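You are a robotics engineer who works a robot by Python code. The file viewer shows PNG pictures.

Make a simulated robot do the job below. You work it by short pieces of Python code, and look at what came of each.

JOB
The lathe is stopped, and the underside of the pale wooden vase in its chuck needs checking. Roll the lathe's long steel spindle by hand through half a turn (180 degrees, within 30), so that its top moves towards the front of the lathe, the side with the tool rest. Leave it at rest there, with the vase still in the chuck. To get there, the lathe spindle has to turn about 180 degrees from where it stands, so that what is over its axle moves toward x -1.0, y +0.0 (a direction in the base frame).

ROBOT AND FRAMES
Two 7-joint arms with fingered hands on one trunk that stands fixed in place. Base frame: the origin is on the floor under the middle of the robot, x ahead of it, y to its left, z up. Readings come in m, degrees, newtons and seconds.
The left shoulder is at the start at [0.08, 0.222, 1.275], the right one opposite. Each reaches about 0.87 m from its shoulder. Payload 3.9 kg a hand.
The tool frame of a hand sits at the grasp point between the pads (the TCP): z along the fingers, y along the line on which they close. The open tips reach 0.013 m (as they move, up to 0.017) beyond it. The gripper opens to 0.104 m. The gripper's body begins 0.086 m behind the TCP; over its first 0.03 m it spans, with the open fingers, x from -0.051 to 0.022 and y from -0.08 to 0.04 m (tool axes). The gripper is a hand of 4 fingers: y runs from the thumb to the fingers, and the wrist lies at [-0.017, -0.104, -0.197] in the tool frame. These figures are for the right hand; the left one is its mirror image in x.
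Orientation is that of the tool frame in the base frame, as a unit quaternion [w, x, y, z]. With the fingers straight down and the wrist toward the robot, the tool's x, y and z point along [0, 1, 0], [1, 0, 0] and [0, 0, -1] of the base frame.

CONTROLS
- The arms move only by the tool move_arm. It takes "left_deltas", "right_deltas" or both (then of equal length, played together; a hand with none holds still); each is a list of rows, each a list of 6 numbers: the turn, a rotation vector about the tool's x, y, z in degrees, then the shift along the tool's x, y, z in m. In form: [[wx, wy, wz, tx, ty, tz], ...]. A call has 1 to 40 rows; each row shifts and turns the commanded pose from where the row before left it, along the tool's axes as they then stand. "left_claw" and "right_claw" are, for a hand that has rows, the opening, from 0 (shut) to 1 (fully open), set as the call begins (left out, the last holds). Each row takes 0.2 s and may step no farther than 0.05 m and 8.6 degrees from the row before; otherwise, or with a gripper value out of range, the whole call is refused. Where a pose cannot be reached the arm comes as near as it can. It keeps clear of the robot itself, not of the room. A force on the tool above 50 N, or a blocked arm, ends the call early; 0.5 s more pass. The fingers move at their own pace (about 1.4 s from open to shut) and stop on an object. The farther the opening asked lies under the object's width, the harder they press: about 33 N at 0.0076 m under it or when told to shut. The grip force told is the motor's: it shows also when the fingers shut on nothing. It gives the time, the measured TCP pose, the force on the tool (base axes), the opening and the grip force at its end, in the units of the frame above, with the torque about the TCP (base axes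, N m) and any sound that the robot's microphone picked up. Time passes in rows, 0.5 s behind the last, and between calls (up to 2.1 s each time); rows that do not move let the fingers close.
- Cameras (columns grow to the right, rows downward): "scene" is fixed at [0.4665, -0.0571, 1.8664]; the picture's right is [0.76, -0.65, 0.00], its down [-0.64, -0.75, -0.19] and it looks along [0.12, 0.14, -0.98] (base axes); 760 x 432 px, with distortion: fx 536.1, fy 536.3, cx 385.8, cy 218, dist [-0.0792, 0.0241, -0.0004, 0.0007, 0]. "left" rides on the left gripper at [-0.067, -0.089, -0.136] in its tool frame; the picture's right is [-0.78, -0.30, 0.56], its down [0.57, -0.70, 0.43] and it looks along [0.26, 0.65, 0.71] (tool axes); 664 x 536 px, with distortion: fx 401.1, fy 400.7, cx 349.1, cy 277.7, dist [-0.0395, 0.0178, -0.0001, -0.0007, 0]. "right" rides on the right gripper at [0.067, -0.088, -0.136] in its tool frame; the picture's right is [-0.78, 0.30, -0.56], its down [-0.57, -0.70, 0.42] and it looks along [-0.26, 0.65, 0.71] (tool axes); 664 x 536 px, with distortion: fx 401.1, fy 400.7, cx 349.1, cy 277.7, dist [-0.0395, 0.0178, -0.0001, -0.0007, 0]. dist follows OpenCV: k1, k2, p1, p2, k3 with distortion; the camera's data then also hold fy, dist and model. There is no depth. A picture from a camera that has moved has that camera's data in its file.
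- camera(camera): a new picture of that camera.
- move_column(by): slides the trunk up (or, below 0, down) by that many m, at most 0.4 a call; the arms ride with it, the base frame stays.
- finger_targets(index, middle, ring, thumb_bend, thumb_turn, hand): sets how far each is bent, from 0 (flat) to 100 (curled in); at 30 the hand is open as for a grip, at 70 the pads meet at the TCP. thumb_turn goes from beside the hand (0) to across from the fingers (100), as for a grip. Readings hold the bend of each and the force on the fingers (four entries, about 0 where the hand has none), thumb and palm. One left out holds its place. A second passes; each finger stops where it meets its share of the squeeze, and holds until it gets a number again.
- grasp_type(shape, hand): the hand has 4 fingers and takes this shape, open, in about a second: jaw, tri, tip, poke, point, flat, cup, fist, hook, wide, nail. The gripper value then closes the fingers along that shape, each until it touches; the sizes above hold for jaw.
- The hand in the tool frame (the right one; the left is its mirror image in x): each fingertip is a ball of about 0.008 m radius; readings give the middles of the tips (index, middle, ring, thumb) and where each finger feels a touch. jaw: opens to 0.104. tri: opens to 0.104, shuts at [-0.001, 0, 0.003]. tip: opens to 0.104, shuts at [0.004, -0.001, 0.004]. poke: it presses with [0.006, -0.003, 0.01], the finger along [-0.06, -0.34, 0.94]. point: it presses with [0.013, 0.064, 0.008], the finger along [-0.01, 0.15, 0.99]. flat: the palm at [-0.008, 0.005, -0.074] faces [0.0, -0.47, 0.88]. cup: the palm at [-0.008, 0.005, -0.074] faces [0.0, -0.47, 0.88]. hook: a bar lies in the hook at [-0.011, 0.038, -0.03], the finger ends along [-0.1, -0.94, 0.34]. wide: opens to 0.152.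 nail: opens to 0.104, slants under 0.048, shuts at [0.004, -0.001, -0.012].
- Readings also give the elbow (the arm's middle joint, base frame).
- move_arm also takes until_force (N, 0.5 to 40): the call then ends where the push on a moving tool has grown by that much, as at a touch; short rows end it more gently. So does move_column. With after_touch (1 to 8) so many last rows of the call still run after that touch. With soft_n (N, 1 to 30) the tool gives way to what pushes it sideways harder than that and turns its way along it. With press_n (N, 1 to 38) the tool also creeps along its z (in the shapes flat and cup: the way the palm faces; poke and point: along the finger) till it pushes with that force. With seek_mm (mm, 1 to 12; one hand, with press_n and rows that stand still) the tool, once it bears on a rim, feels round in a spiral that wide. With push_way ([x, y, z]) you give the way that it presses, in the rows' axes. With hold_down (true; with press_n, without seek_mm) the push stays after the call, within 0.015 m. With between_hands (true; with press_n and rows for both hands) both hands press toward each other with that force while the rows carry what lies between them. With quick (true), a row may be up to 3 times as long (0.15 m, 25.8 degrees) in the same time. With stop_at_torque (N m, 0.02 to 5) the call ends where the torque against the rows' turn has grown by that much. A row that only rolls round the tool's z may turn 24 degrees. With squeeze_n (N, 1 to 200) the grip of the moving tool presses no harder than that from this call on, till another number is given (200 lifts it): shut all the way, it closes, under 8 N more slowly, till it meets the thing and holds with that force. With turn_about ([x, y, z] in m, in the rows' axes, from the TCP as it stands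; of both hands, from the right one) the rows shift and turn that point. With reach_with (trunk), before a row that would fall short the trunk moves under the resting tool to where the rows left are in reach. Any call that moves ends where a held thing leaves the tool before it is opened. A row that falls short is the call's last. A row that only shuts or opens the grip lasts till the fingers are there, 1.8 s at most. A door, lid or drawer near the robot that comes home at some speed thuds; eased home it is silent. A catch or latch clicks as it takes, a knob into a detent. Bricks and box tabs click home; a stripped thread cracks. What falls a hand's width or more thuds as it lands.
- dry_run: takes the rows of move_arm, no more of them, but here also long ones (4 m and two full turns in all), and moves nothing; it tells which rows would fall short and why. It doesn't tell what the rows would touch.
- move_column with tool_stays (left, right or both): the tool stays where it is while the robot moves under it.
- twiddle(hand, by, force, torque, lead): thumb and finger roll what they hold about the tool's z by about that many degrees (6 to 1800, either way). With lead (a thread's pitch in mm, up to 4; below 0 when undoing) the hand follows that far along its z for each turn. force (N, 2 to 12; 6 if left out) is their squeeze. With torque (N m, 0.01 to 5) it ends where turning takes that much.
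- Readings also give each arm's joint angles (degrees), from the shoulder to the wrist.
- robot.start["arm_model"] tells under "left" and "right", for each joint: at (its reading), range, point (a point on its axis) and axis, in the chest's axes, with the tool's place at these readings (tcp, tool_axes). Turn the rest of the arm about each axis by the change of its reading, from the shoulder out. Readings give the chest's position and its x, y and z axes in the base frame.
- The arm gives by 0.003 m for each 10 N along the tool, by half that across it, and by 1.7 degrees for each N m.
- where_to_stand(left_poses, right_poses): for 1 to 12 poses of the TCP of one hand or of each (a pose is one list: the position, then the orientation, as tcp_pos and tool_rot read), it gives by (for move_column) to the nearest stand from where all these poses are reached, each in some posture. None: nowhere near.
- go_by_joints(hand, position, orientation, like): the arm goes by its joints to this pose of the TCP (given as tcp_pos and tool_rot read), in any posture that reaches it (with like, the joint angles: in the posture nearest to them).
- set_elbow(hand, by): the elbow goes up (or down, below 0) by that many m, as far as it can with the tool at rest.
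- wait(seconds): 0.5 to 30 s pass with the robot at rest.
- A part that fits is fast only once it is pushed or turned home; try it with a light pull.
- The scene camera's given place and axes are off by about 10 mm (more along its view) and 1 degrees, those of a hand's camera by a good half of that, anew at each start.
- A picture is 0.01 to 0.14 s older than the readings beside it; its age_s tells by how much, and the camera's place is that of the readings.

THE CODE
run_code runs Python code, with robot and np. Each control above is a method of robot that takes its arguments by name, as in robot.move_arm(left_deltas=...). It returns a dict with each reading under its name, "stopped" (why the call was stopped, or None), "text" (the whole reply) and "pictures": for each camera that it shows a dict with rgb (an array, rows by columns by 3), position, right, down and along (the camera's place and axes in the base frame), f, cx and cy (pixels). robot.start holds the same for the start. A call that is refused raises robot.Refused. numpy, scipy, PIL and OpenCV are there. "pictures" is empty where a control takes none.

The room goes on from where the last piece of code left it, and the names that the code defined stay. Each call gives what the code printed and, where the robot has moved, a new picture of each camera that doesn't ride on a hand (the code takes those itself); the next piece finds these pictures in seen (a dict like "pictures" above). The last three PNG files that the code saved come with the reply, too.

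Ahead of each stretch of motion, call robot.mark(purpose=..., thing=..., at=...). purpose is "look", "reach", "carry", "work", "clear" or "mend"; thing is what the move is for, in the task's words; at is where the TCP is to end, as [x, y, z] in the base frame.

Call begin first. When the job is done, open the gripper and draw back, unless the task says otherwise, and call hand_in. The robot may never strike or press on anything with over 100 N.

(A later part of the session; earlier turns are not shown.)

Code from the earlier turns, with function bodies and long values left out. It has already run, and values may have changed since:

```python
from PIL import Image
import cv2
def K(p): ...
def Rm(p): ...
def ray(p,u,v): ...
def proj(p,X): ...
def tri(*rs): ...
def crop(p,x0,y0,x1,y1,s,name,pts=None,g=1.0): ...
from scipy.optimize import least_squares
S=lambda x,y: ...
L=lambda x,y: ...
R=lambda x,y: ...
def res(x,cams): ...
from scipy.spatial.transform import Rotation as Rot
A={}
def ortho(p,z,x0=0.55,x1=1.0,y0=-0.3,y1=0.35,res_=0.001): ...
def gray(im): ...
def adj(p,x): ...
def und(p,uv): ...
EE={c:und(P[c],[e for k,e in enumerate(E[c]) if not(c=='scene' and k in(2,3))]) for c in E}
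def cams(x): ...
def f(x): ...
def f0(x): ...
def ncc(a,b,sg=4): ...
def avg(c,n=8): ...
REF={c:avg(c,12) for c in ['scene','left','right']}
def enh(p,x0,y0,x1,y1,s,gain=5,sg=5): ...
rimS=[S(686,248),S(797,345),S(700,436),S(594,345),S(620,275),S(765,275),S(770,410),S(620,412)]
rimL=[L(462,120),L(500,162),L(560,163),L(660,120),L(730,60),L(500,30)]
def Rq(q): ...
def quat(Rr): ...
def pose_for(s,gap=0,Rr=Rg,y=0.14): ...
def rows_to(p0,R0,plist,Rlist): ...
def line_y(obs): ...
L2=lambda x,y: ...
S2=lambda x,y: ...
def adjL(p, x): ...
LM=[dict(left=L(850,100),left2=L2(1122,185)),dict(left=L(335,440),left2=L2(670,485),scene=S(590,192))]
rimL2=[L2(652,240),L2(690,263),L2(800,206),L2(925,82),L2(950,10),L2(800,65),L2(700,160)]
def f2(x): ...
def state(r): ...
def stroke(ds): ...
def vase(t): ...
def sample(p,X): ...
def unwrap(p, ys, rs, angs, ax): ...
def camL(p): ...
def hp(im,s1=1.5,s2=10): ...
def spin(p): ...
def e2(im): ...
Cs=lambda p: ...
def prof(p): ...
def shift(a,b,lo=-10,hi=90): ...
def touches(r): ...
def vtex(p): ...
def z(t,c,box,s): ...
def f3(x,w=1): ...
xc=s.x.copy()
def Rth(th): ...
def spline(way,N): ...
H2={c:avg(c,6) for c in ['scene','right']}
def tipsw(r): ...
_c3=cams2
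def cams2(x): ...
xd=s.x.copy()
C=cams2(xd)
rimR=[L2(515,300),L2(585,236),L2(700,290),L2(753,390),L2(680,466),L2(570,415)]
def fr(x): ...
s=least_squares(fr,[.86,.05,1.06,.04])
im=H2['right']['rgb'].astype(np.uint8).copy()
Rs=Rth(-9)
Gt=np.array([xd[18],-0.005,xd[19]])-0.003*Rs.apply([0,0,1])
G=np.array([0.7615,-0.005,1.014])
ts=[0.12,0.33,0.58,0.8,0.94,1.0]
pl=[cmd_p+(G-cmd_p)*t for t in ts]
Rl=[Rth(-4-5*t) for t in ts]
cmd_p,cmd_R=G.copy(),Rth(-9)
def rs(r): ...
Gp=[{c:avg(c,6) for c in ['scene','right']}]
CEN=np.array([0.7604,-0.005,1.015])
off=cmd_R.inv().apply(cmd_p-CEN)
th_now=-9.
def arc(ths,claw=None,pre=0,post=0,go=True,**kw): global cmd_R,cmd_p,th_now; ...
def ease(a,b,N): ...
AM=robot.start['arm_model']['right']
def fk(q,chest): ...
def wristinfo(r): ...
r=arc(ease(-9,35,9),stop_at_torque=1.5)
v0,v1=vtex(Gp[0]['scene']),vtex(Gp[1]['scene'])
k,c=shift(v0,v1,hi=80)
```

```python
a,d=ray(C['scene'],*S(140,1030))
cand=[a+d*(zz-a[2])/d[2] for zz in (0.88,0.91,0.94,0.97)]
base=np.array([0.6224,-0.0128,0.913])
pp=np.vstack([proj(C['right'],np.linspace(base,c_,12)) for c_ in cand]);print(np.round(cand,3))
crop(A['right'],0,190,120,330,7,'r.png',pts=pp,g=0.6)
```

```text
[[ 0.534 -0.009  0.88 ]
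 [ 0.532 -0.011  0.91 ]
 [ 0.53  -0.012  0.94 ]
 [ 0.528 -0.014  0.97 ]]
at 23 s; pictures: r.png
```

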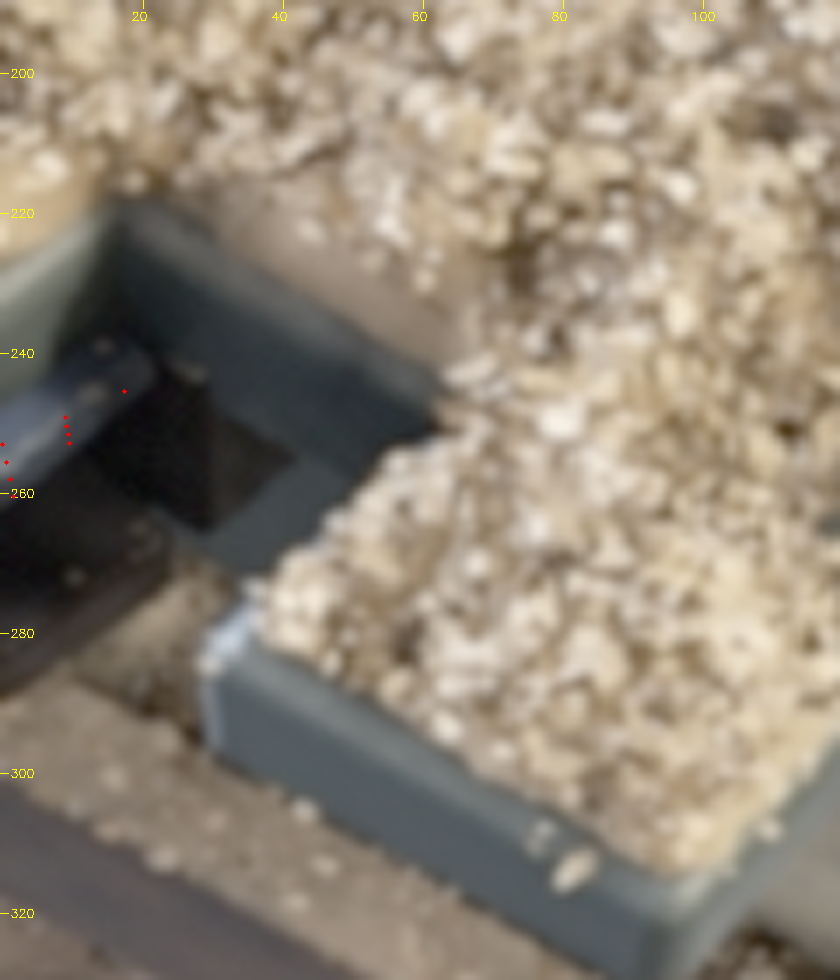

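```python
r=arc(ease(35,50,4),stop_at_torque=1.5);wristinfo(r)
Gp.append({c:avg(c,6) for c in ['scene','right']})
Image.fromarray(Gp[-1]['right']['rgb'].astype(np.uint8)).resize((1328,1072),Image.LANCZOS).save('r.png')
def camR(p): return adjL(p,xd[12:18])
axd=[xd[18],xd[19],xd[21]]
ysp=np.arange(0.125,0.015,-0.0004)
def spinR(p,th):
    g=hp(unwrap(camR(p),ysp,0.0224,np.arange(-25,95,0.5)+th,axd)[0],1.5,9)
    return g-cv2.blur(g,(61,1))
U=[spinR(g['right'],t) for g,t in zip(Gp,(-9,35,50))]
Image.fromarray(cv2.resize(np.clip(128+np.hstack(U)*3000,0,255).astype(np.uint8),None,fx=1.8,fy=1.8)).save('l.png')
vs=[vtex(g['scene']) for g in Gp]
Image.fromarray(cv2.resize(np.clip(128+np.hstack(vs)*2000,0,255).astype(np.uint8),None,fx=2.8,fy=2.8)).save('s.png')
```

```text
t 24.5 stopped None tcp [ 0.764  -0.0055  1.0149] theta 49.6 F [1.1, 1.6, -0.1] M [-0.08, 0.12, 0.05] w 0.0308 grip 32.6 ff [17.1, 8.9, 5.1, 0.0, 32.0, 0.0] elbow [0.3225, -0.2812, 1.125]
 tips [[0.0087, 0.0234, 0.0039], [-0.0105, 0.0237, 0.0041], [-0.0318, 0.025, 0.0], [0.0001, -0.0294, 0.0034]] touch [[0.0094, 0.0191, 0.0027], [-0.0105, 0.0195, 0.0033], [-0.0318, 0.02, 0.0], [-0.0002, -0.0241, 0.0021]]
 q [53.4, 25.2, -71.6, 66.8, -37.2, -52.8, 109.9] fk tcp [ 0.764 -0.005  1.017] wrist [ 0.547 -0.023  1.064] forearm end [ 0.544 -0.044  1.006] cap [ 0.541 -0.059  0.966]
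at 25 s; pictures: scene, r.png, l.png, s.png
```

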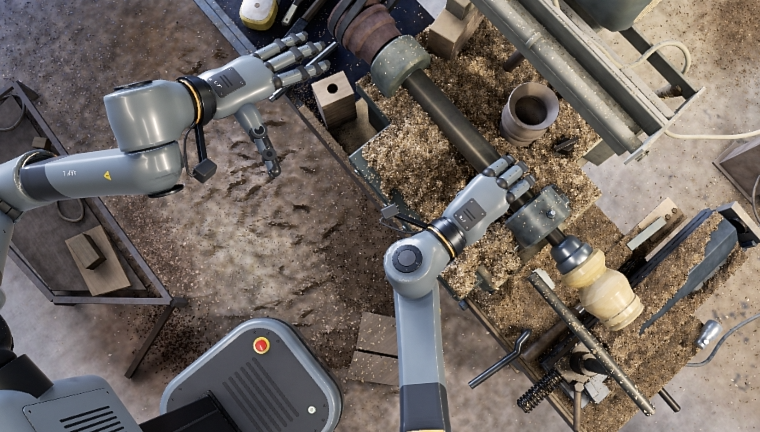

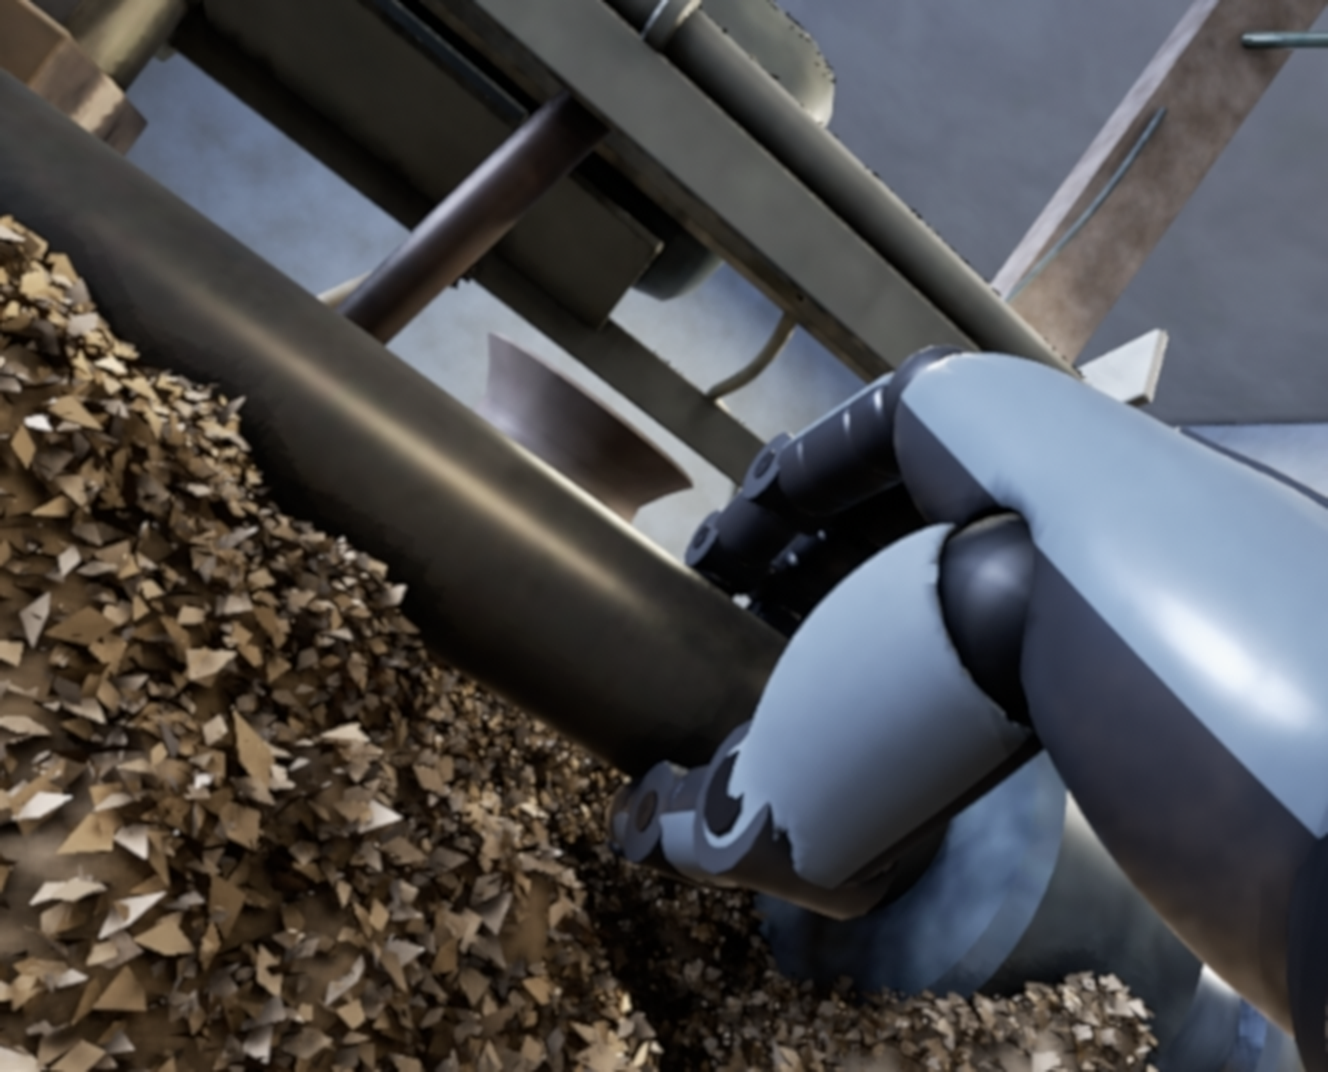

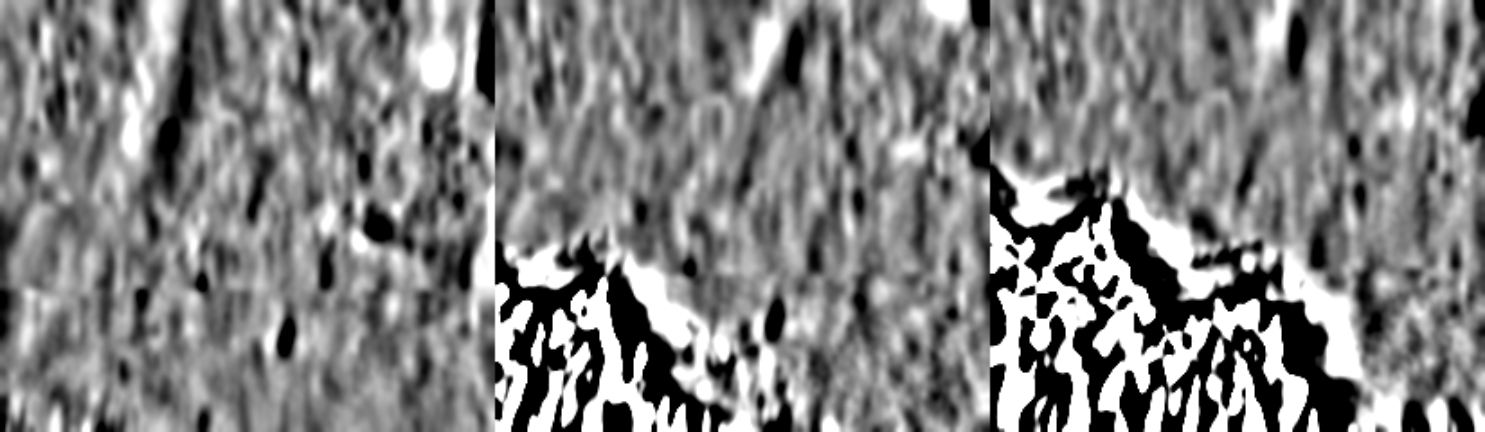

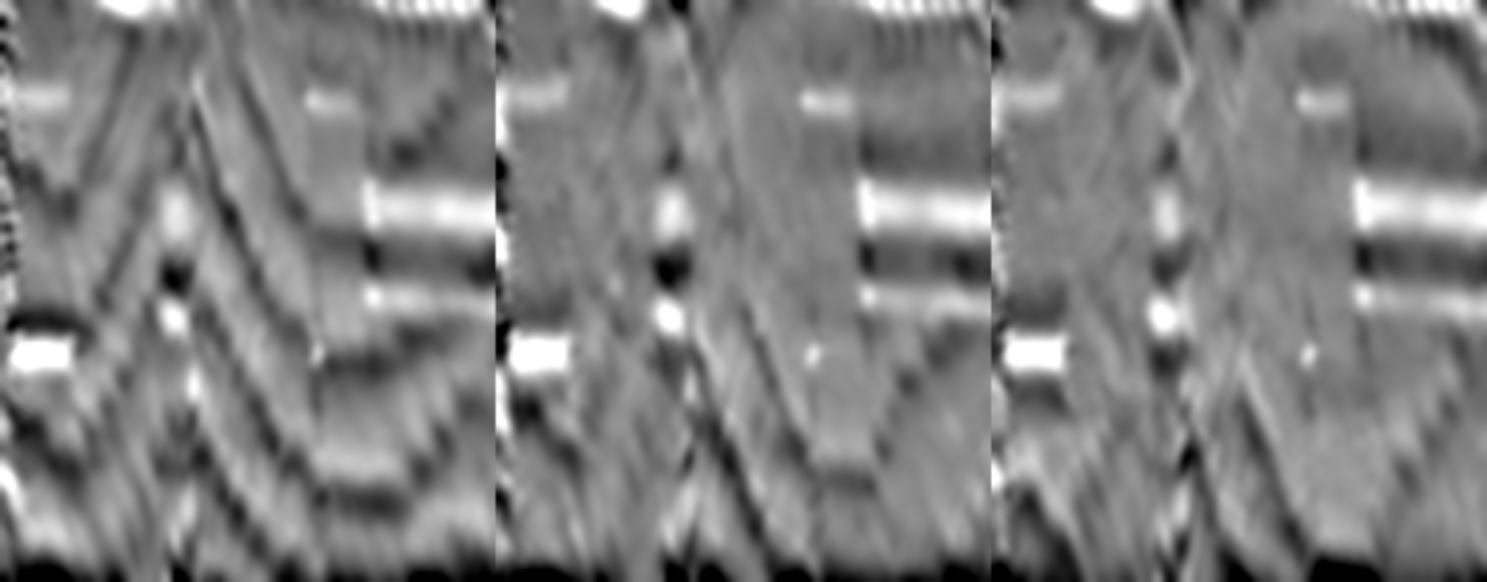

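```python
robot.mark(purpose='reach',thing='lathe spindle',at=[float(v) for v in G])
r=arc(ease(50,-10,10),claw=0.62,pre=2);wristinfo(r)
Gp.append({c:avg(c,6) for c in ['scene','right']})
if r['stopped'] is None and np.linalg.norm(r['right_force'])<4:
    r=robot.move_arm(right_deltas=[[0]*6],right_claw=0.0);rs(r)
Gp.append({c:avg(c,6) for c in ['scene','right']})
vs=[vtex(g['scene']) for g in Gp]
for i in (3,4):
    k,c=shift(vs[2],vs[i],hi=20);print(k[c.argmax()],c.max().round(2))
Image.fromarray(cv2.resize(np.clip(128+np.hstack(vs[2:])*2000,0,255).astype(np.uint8),None,fx=2.8,fy=2.8)).save('s.png')
Image.fromarray(Gp[-1]['right']['rgb'].astype(np.uint8)).save('r.png')
```

```text
t 29.0 stopped None tcp [ 0.7617 -0.0059  1.0138] theta -10.1 F [0.5, 0.0, 0.1] M [0.0, -0.01, 0.03] w 0.0638 grip 0.0 ff [0.0, 0.0, 0.0, 0.0, 0.0, 0.1] elbow [0.3718, -0.1616, 1.2335]
 tips [[0.01, 0.04, 0.0041], [-0.0112, 0.039, 0.004], [-0.0322, 0.0395, 0.0], [-0.0007, -0.0411, 0.0032]] touch None
 q [80.0, 7.9, -59.8, 32.2, 53.8, -66.3, 41.3] fk tcp [ 0.763 -0.006  1.015] wrist [ 0.695 -0.022  1.227] forearm end [0.658 0.025 1.208] cap [0.633 0.057 1.195]
t 30.5 stopped None tcp [ 0.7614 -0.0057  1.0133] theta -10.1 F [0.9, 0.6, 0.0] M [0.0, -0.03, 0.02] w 0.0375 grip 32.1 ff [11.3, 7.0, 3.9, 0.0, 22.0, 0.0] elbow [0.3718, -0.1616, 1.2335]
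 tips [[0.0096, 0.0244, 0.0038], [-0.0112, 0.0255, 0.0038], [-0.0319, 0.0263, 0.0001], [-0.0003, -0.0304, 0.0026]] touch [[0.0092, 0.0208, 0.003], [-0.0109, 0.0201, 0.0029], [-0.0327, 0.0197, -0.0003], [0.0001, -0.0248, 0.002]]
0.0 0.96
0.0 0.96
at 30 s; pictures: scene, s.png, r.png
```

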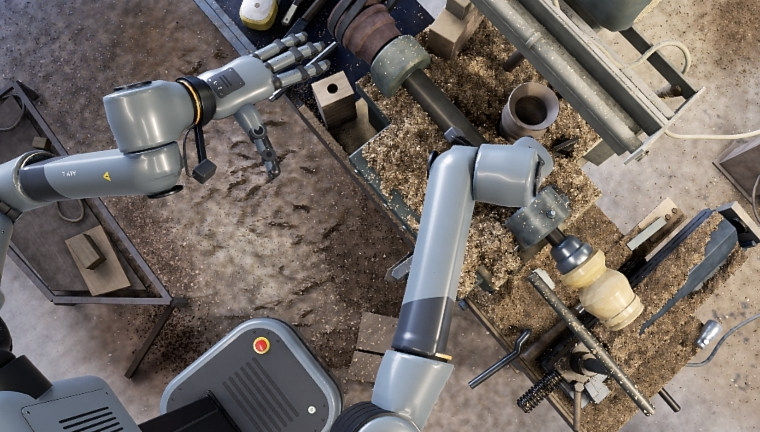

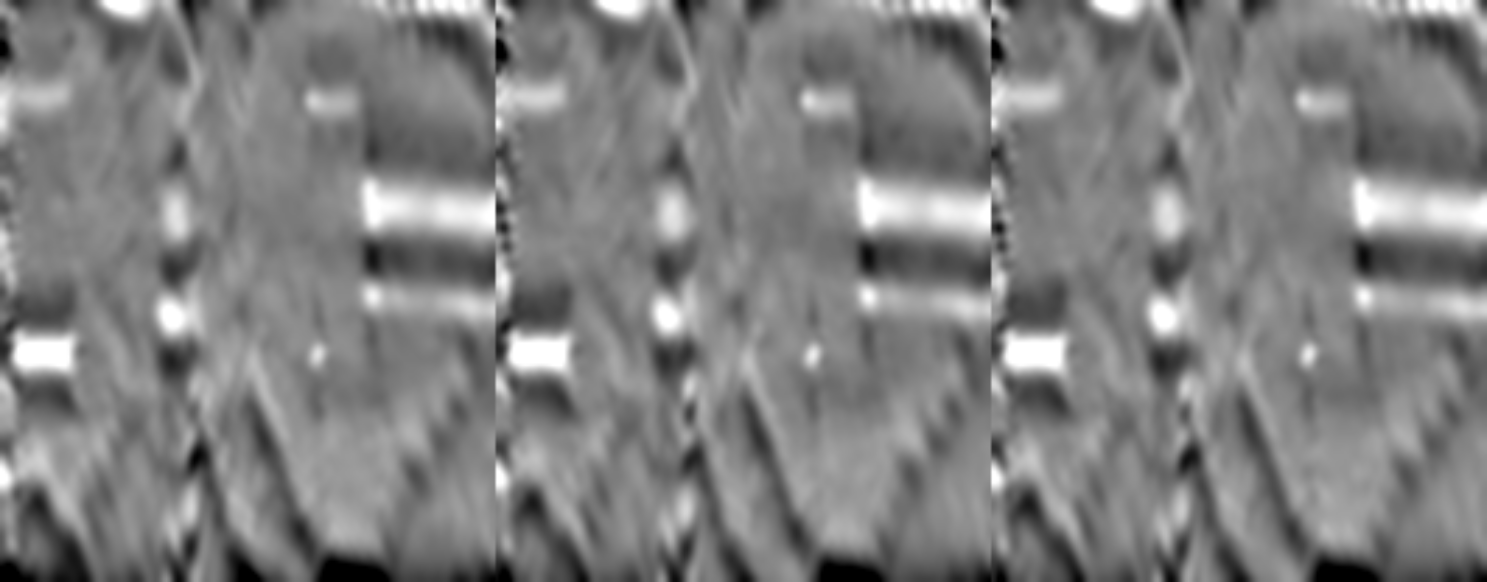

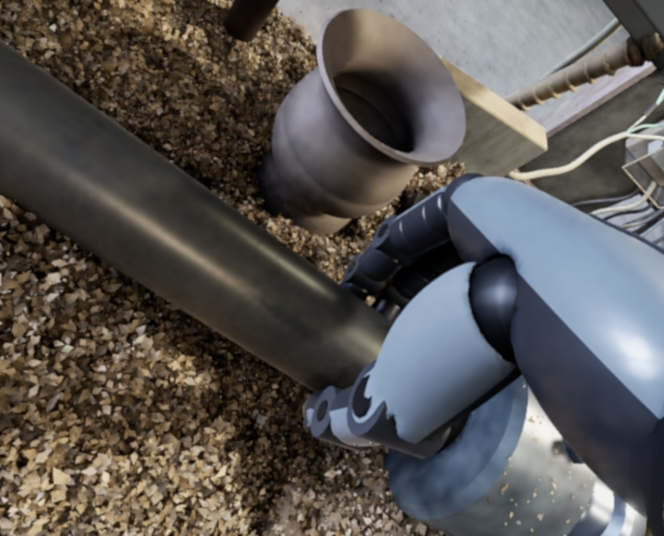

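```python
robot.mark(purpose='work',thing='lathe spindle',at=[float(v) for v in G])
r=arc(ease(-10,50,12),stop_at_torque=1.5);wristinfo(r)
Gp.append({c:avg(c,6) for c in ['scene','right']})  #5
if r['stopped'] is None:
    robot.mark(purpose='reach',thing='lathe spindle',at=[float(v) for v in G])
    r=arc(ease(50,-10,10),claw=0.62,pre=2);wristinfo(r)
    if r['stopped'] is None and np.linalg.norm(r['right_force'])<4:
        r=robot.move_arm(right_deltas=[[0]*6],right_claw=0.0);rs(r)
    Gp.append({c:avg(c,6) for c in ['scene','right']})  #6
vs=[vtex(g['scene']) for g in Gp]
Image.fromarray(cv2.resize(np.clip(128+np.hstack(vs[4:])*2000,0,255).astype(np.uint8),None,fx=2.8,fy=2.8)).save('s.png')
ysp=np.arange(0.125,0.015,-0.0004)
def spinW(p,a0=-40,a1=95):
    g=hp(unwrap(camR(p),ysp,0.0224,np.arange(a0,a1,0.5),axd)[0],1.5,9)
    return g-cv2.blur(g,(61,1))
U=[spinW(Gp[i]['right']) for i in (0,4,len(Gp)-1)]
Image.fromarray(cv2.resize(np.clip(128+np.hstack(U)*3000,0,255).astype(np.uint8),None,fx=1.8,fy=1.8)).save('l.png')
```

```text
t 33.3 stopped None tcp [ 0.7621 -0.0052  1.0153] theta 50.0 F [0.8, 1.8, 1.1] M [-0.06, 0.18, 0.04] w 0.0317 grip 32.9 ff [18.2, 11.1, 5.1, 0.0, 31.6, 0.0] elbow [0.3266, -0.2781, 1.1232]
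 tips [[0.0088, 0.0249, 0.0038], [-0.0112, 0.0255, 0.0038], [-0.0322, 0.025, -0.0002], [-0.0005, -0.0298, 0.0032]] touch [[0.0093, 0.0195, 0.0033], [-0.0116, 0.0199, 0.0037], [-0.0316, 0.0202, 0.0003], [-0.0003, -0.0237, 0.0017]]
 q [53.5, 25.2, -72.1, 66.6, -37.3, -53.1, 110.4] fk tcp [ 0.763 -0.005  1.016] wrist [ 0.546 -0.022  1.063] forearm end [ 0.543 -0.044  1.005] cap [ 0.54  -0.059  0.965]
t 37.2 stopped None tcp [ 0.7623 -0.0061  1.0147] theta -9.9 F [-0.6, -0.3, -0.2] M [-0.03, 0.0, 0.02] w 0.064 grip 0.1 ff [0.1, 0.0, 0.1, 0.0, 0.0, 0.1] elbow [0.3699, -0.1654, 1.2331]
 tips [[0.0098, 0.0402, 0.004], [-0.0108, 0.0399, 0.0042], [-0.0326, 0.0399, 0.0003], [0.0001, -0.0413, 0.0034]] touch None
 q [79.3, 8.5, -58.9, 33.6, 52.9, -66.4, 41.4] fk tcp [ 0.763 -0.005  1.015] wrist [ 0.694 -0.023  1.226] forearm end [0.657 0.023 1.208] cap [0.632 0.056 1.195]
t 38.7 stopped None tcp [ 0.7637 -0.0067  1.0133] theta -9.7 F [0.8, -0.8, -0.2] M [-0.01, 0.01, 0.04] w 0.0385 grip 32.9 ff [4.6, 1.5, 1.3, 0.0, 5.9, 0.1] elbow [0.3699, -0.1654, 1.2331]
 tips [[0.009, 0.0244, 0.004], [-0.0105, 0.0254, 0.0038], [-0.0318, 0.0253, -0.0001], [-0.0003, -0.0321, 0.0034]] touch [[0.0097, 0.0192, 0.0032], [-0.0111, 0.0191, 0.0038], [-0.0321, 0.0191, -0.0001], [0.0006, -0.0251, 0.0022]]
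at 39 s; pictures: scene, s.png, l.png
```

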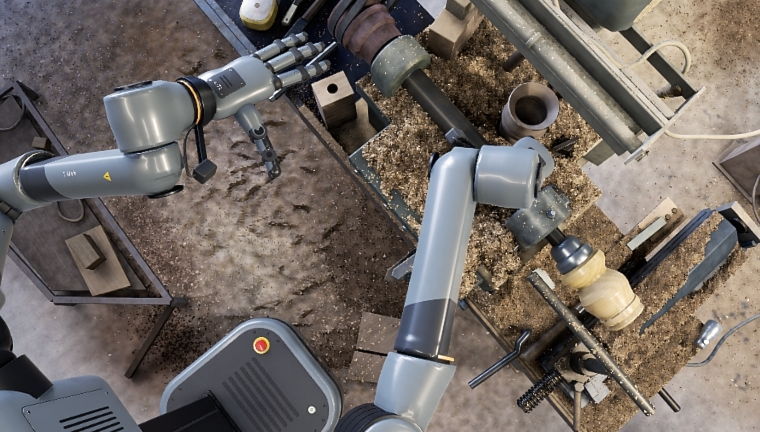

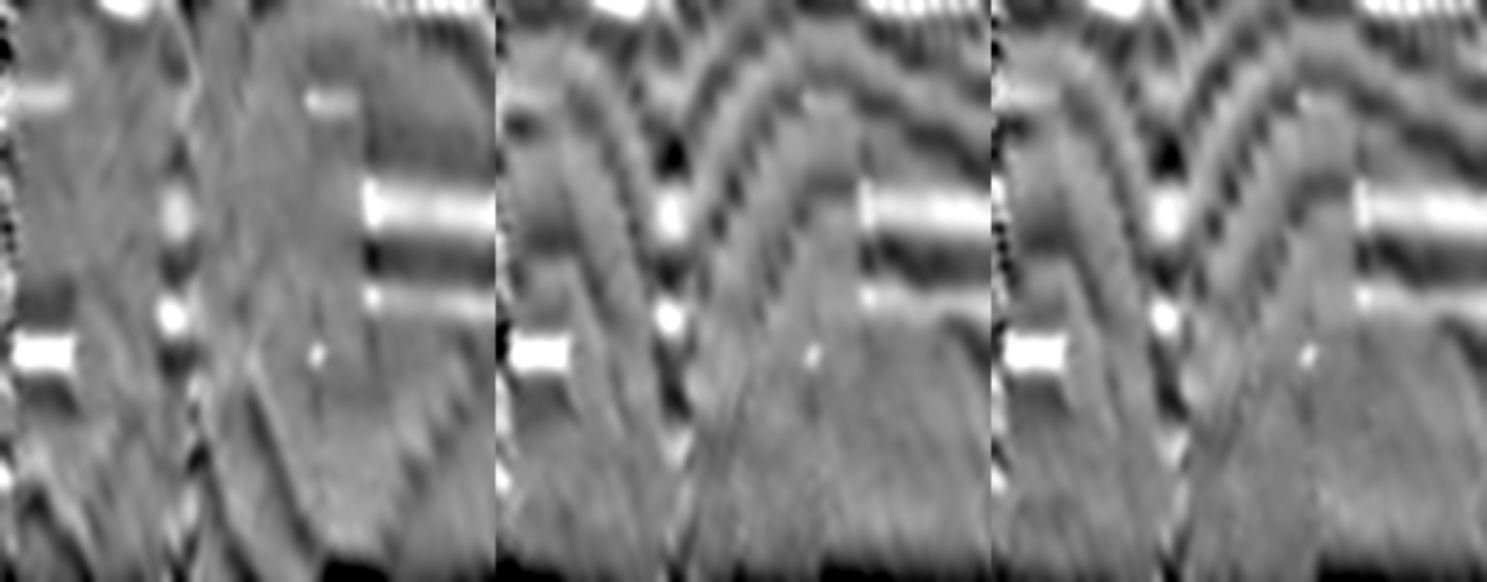

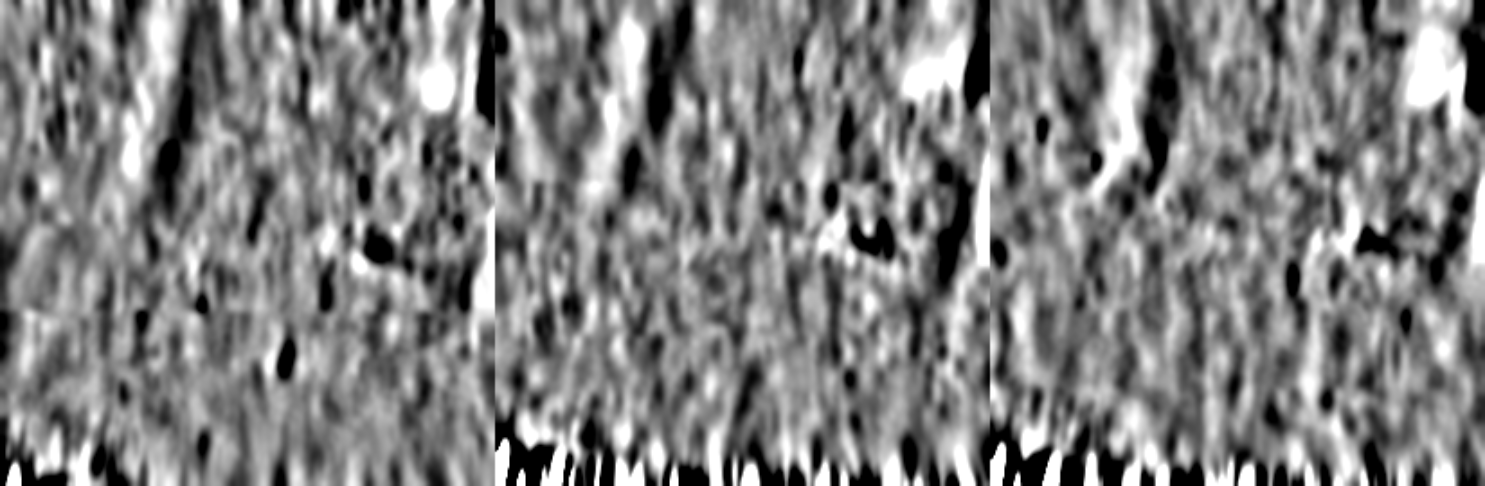

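```python
robot.mark(purpose='work',thing='lathe spindle',at=[float(v) for v in G])
r=arc(ease(-10,50,12),stop_at_torque=1.5);wristinfo(r)
Gp.append({c:avg(c,6) for c in ['scene','right']})  #7
vs=np.array([vtex(g['scene']) for g in Gp])
# remove the static highlights (median over the distinct angles), then match the grain
stat=np.median(vs[[0,1,2,5,7]],0)
msk=(np.abs(stat)<0.025).astype(np.float32);msk[:10]=0;msk[-14:]=0;msk[:,:4]=0
def shift2(a,b,lo=-5,hi=80):
    a=np.clip(a-0.6*stat,-.04,.04);b=np.clip(b-0.6*stat,-.04,.04);ks=np.arange(lo*2,hi*2);o=[]
    for k in ks:
        sa,sb=(slice(0,len(a)-k),slice(k,None)) if k>=0 else (slice(-k,None),slice(0,len(a)+k))
        m=(msk[sa]*msk[sb])>0;o.append(np.corrcoef(a[sa][m],b[sb][m])[0,1])
    o=np.array(o);pk=sorted([(round(o[i],2),ks[i]/2) for i in range(1,len(o)-1) if o[i]>o[i-1] and o[i]>o[i+1]],reverse=True)[:3];return [(float(a),float(b)) for a,b in pk]
for i,j in [(0,1),(1,2),(0,2),(2,4),(4,5),(5,6),(6,7)]: print(i,j,shift2(vs[i],vs[j]))
Image.fromarray(cv2.resize(np.clip(128+np.hstack([vs[0],vs[5],vs[7]])*2000,0,255).astype(np.uint8),None,fx=2.8,fy=2.8)).save('s.png')
U=[spinR(Gp[i]['right'],t) for i,t in ((6,-10),(7,50))]
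Image.fromarray(cv2.resize(np.clip(128+np.hstack(U)*3000,0,255).astype(np.uint8),None,fx=2.4,fy=2.4)).save('l.png')
```

```text
t 41.7 stopped None tcp [ 0.7638 -0.0049  1.0161] theta 49.9 F [4.3, -0.1, 3.3] M [-0.12, 0.18, 0.07] w 0.0313 grip 32.6 ff [19.2, 10.3, 6.1, 0.0, 29.5, 0.0] elbow [0.3261, -0.2832, 1.1255]
 tips [[0.0078, 0.023, 0.0038], [-0.0108, 0.0248, 0.0039], [-0.0326, 0.0242, 0.0], [0.0001, -0.0309, 0.003]] touch [[0.0096, 0.0195, 0.0028], [-0.0112, 0.0188, 0.0025], [-0.0317, 0.0192, 0.0004], [0.0002, -0.0253, 0.002]]
 q [53.2, 25.1, -71.5, 66.6, -37.8, -52.7, 110.4] fk tcp [ 0.763 -0.005  1.017] wrist [ 0.545 -0.023  1.064] forearm end [ 0.543 -0.045  1.006] cap [ 0.54  -0.06   0.965]
0 1 [(0.66, 42.5), (0.31, 72.0), (0.31, 18.5)]
1 2 [(0.65, 16.0), (0.07, 45.0), (0.05, 72.0)]
0 2 [(0.61, 58.0), (0.25, 34.0), (0.21, 10.0)]
2 4 [(0.94, 0.0), (0.15, 42.5), (0.06, 22.5)]
4 5 [(0.28, 59.5), (0.21, 19.0), (0.1, -4.5)]
5 6 [(0.96, 0.0), (0.24, 24.0), (0.23, 45.5)]
6 7 [(0.5, 56.5), (0.43, 34.5), (0.4, 12.0)]
at 42 s; pictures: scene, s.png, l.png
```

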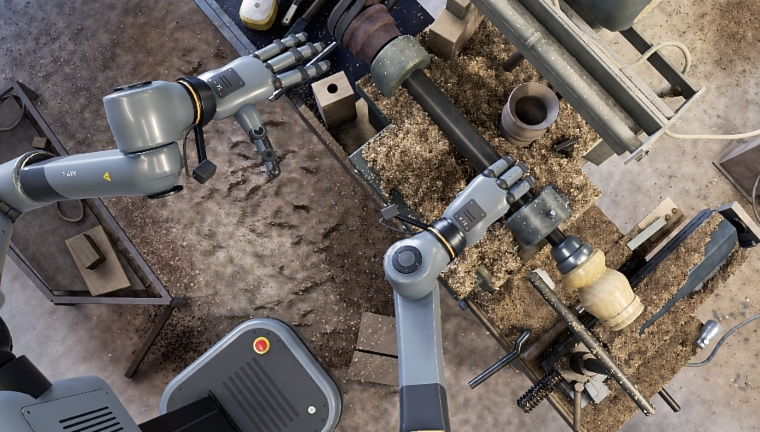

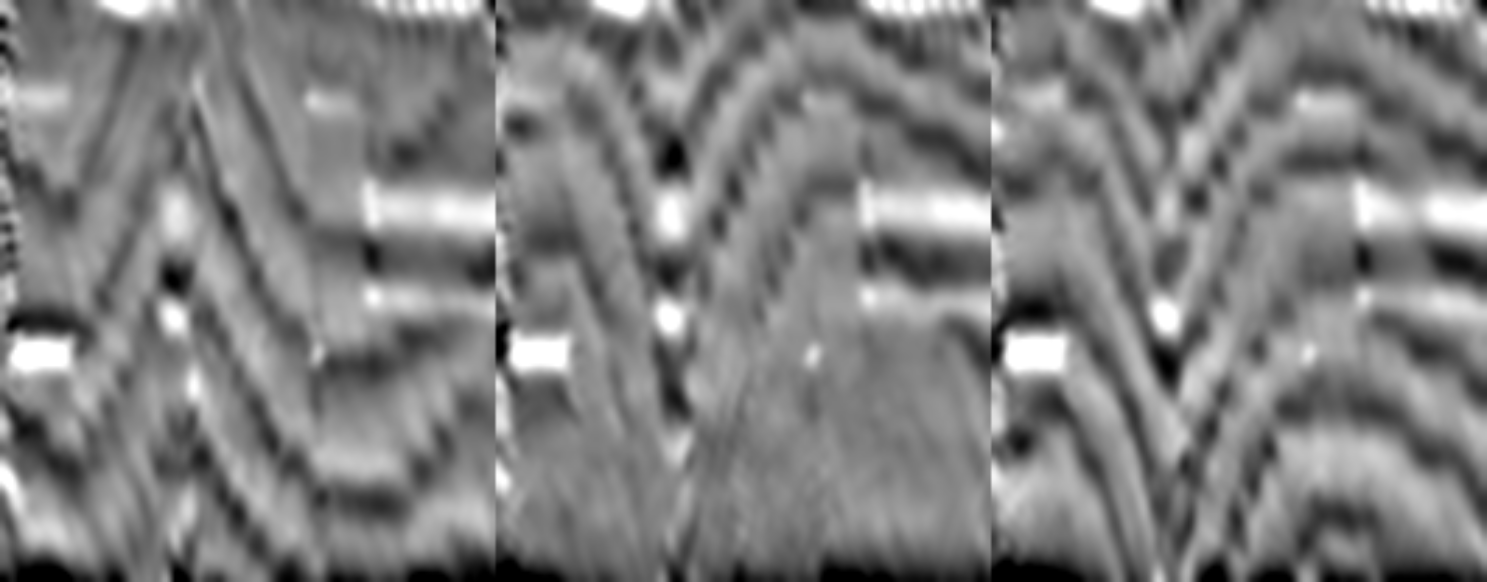

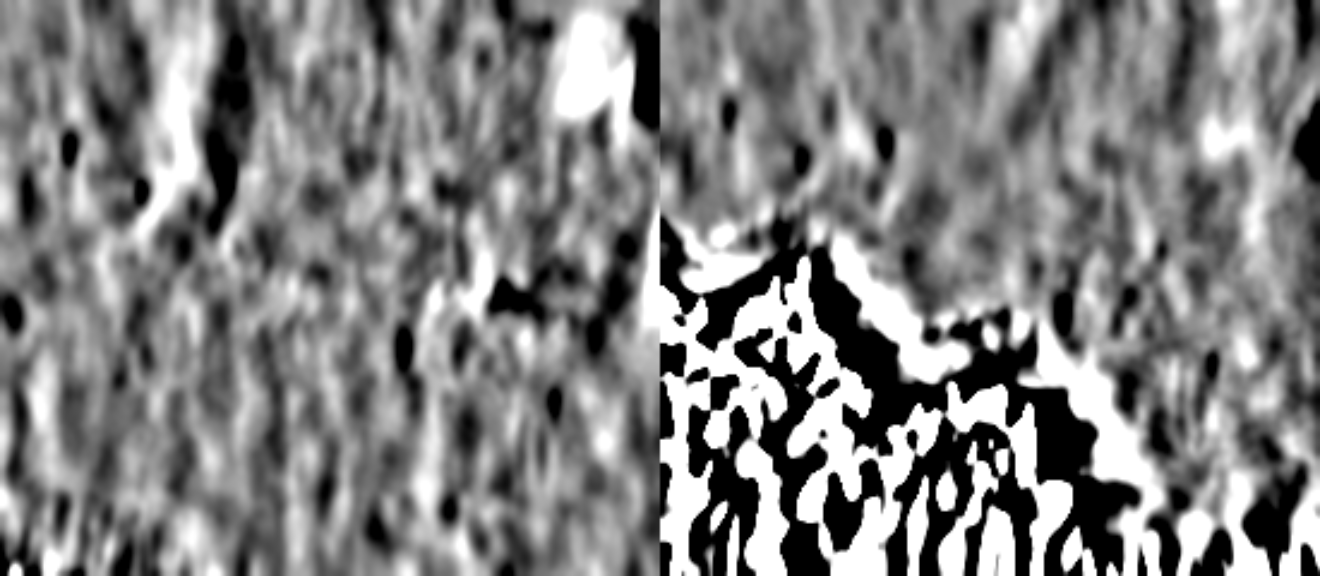

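```python
zb=Rth(50).apply([0,0,1]);end=np.array([0.60,-0.12,1.16])
pw,ss=spline([cmd_p,cmd_p-0.03*zb+[0,0,0.002],cmd_p-0.07*zb+[0,-0.004,0.008],end],11)
pl=[cmd_p]*2+pw;Rl=[cmd_R]*2+[Rth(50-25*s_**1.5) for s_ in ss]
rows=rows_to(cmd_p,cmd_R,pl,Rl)
dr=robot.dry_run(right_deltas=rows)['text'];print(dr)
if 'every row' in dr:
    robot.mark(purpose='clear',thing='lathe spindle',at=[float(v) for v in end])
    r=robot.move_arm(right_deltas=rows,right_claw=1.0);rs(r)
    Fin=avg('scene',6)
    print('since letting go',shift2(vs[7],vtex(Fin),lo=-30,hi=30))
    Image.fromarray(np.hstack([REF['scene']['rgb'][:,280:],Fin['rgb'][:,280:]]).astype(np.uint8)).resize((1536,691),Image.LANCZOS).save('s.png')
    Image.fromarray(np.clip(np.abs(Fin['rgb']-REF['scene']['rgb'])*3,0,255).astype(np.uint8)).resize((1520,864)).save('l.png')
```

```text
every row is in reach
right fingertips at the last pose, as now bent (base frame): [[0.623, -0.112, 1.166], [0.624, -0.132, 1.166], [0.622, -0.153, 1.17], [0.575, -0.121, 1.145]]
t 50.4 stopped None tcp [ 0.5993 -0.1211  1.1604] theta 24.9 F [-0.3, 0.1, -0.5] M [0.01, -0.02, -0.03] w 0.0939 grip 0.1 ff [0.0, 0.0, 0.0, 0.1, 0.0, 0.0] elbow [0.2644, -0.4336, 1.1919]
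 tips [[0.0126, 0.059, 0.0026], [-0.0116, 0.0604, 0.0038], [-0.0349, 0.0597, 0.0006], [0.0002, -0.0594, 0.0009]] touch None
since letting go [(0.97, 0.0), (0.48, -20.5), (0.46, 21.0)]
at 50 s; pictures: scene, s.png, l.png
```

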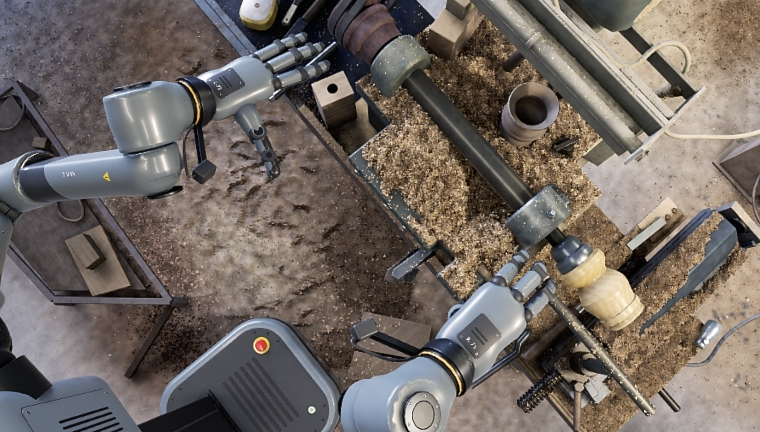

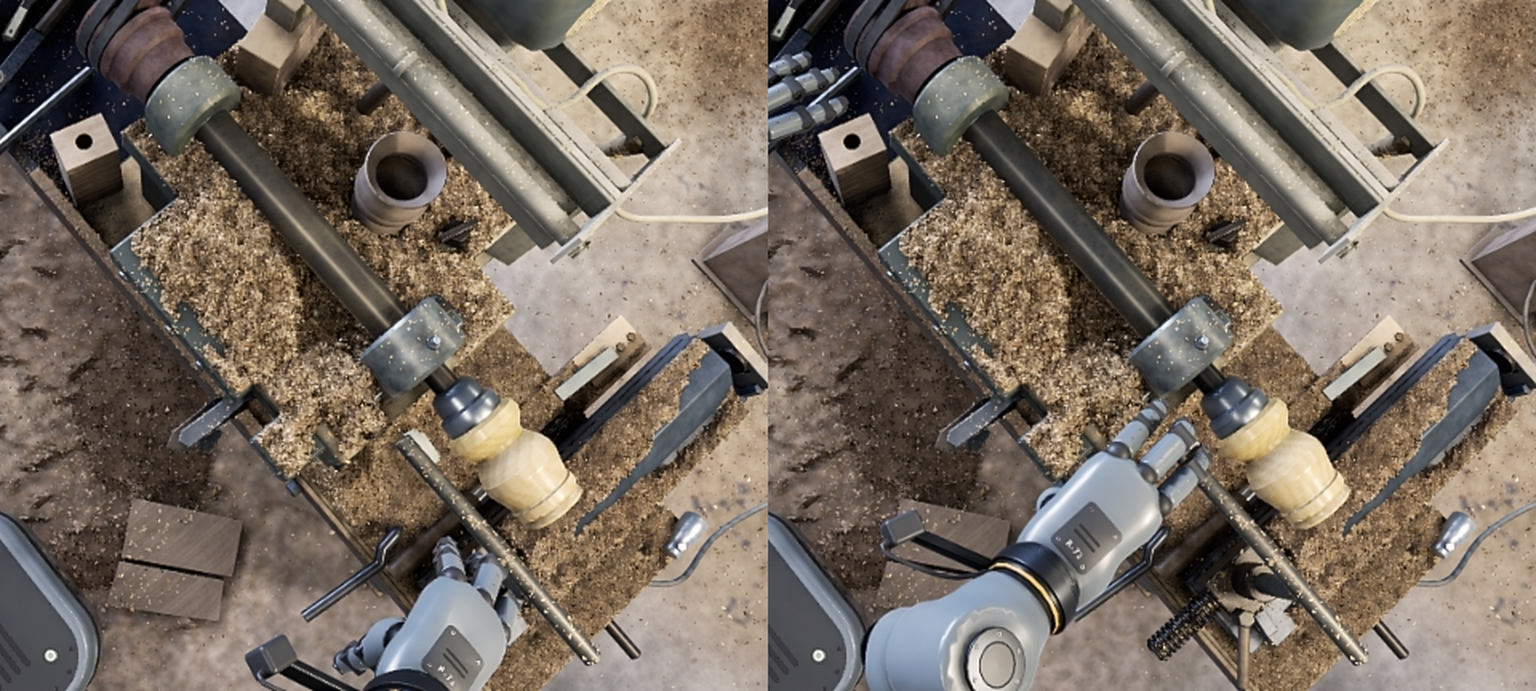

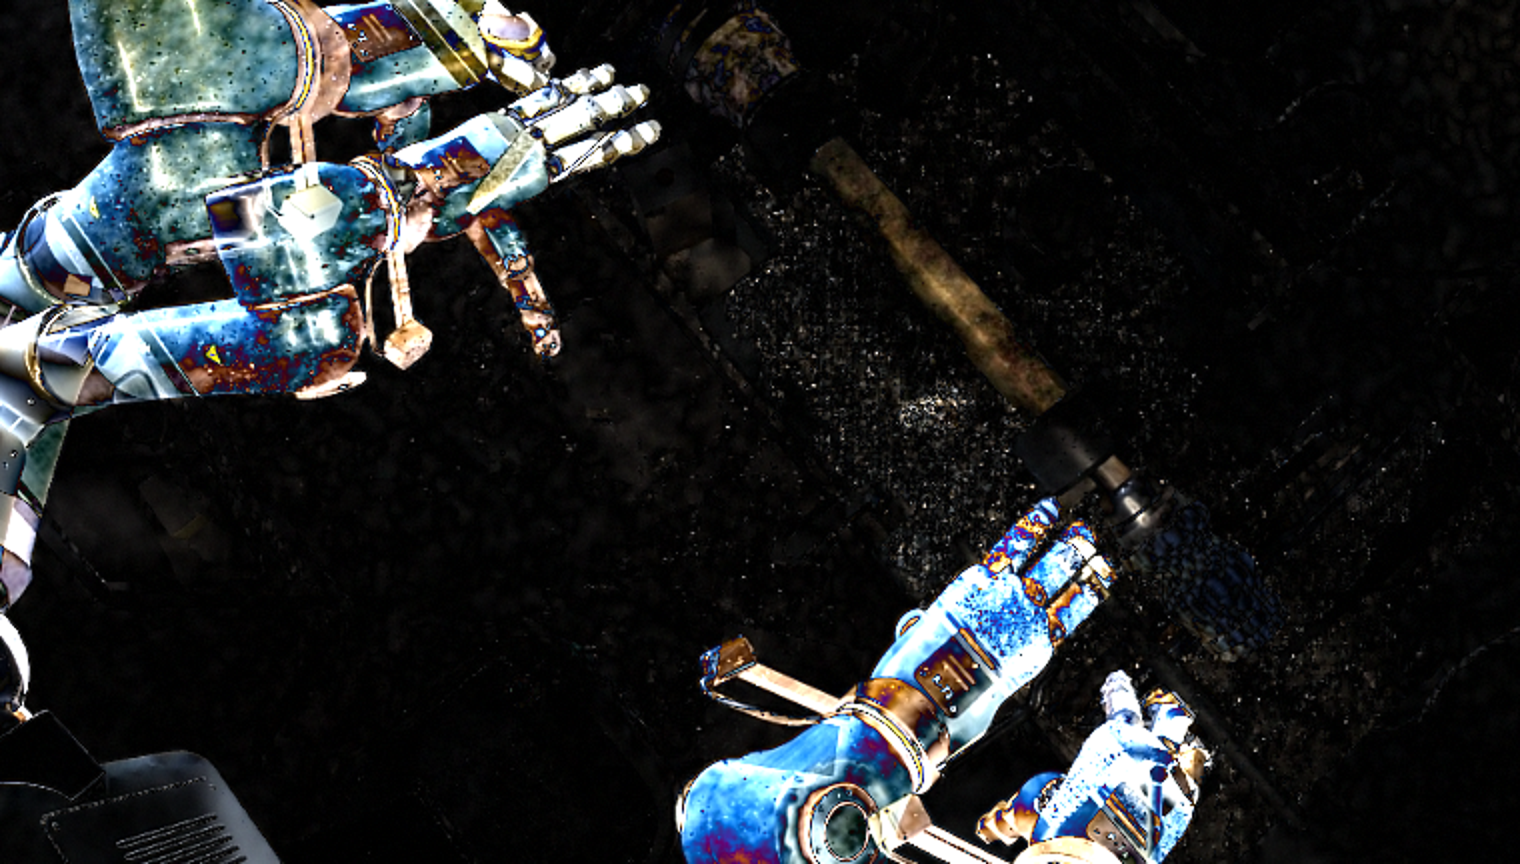

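Request:
hand_in()

```text
Handed in.
```

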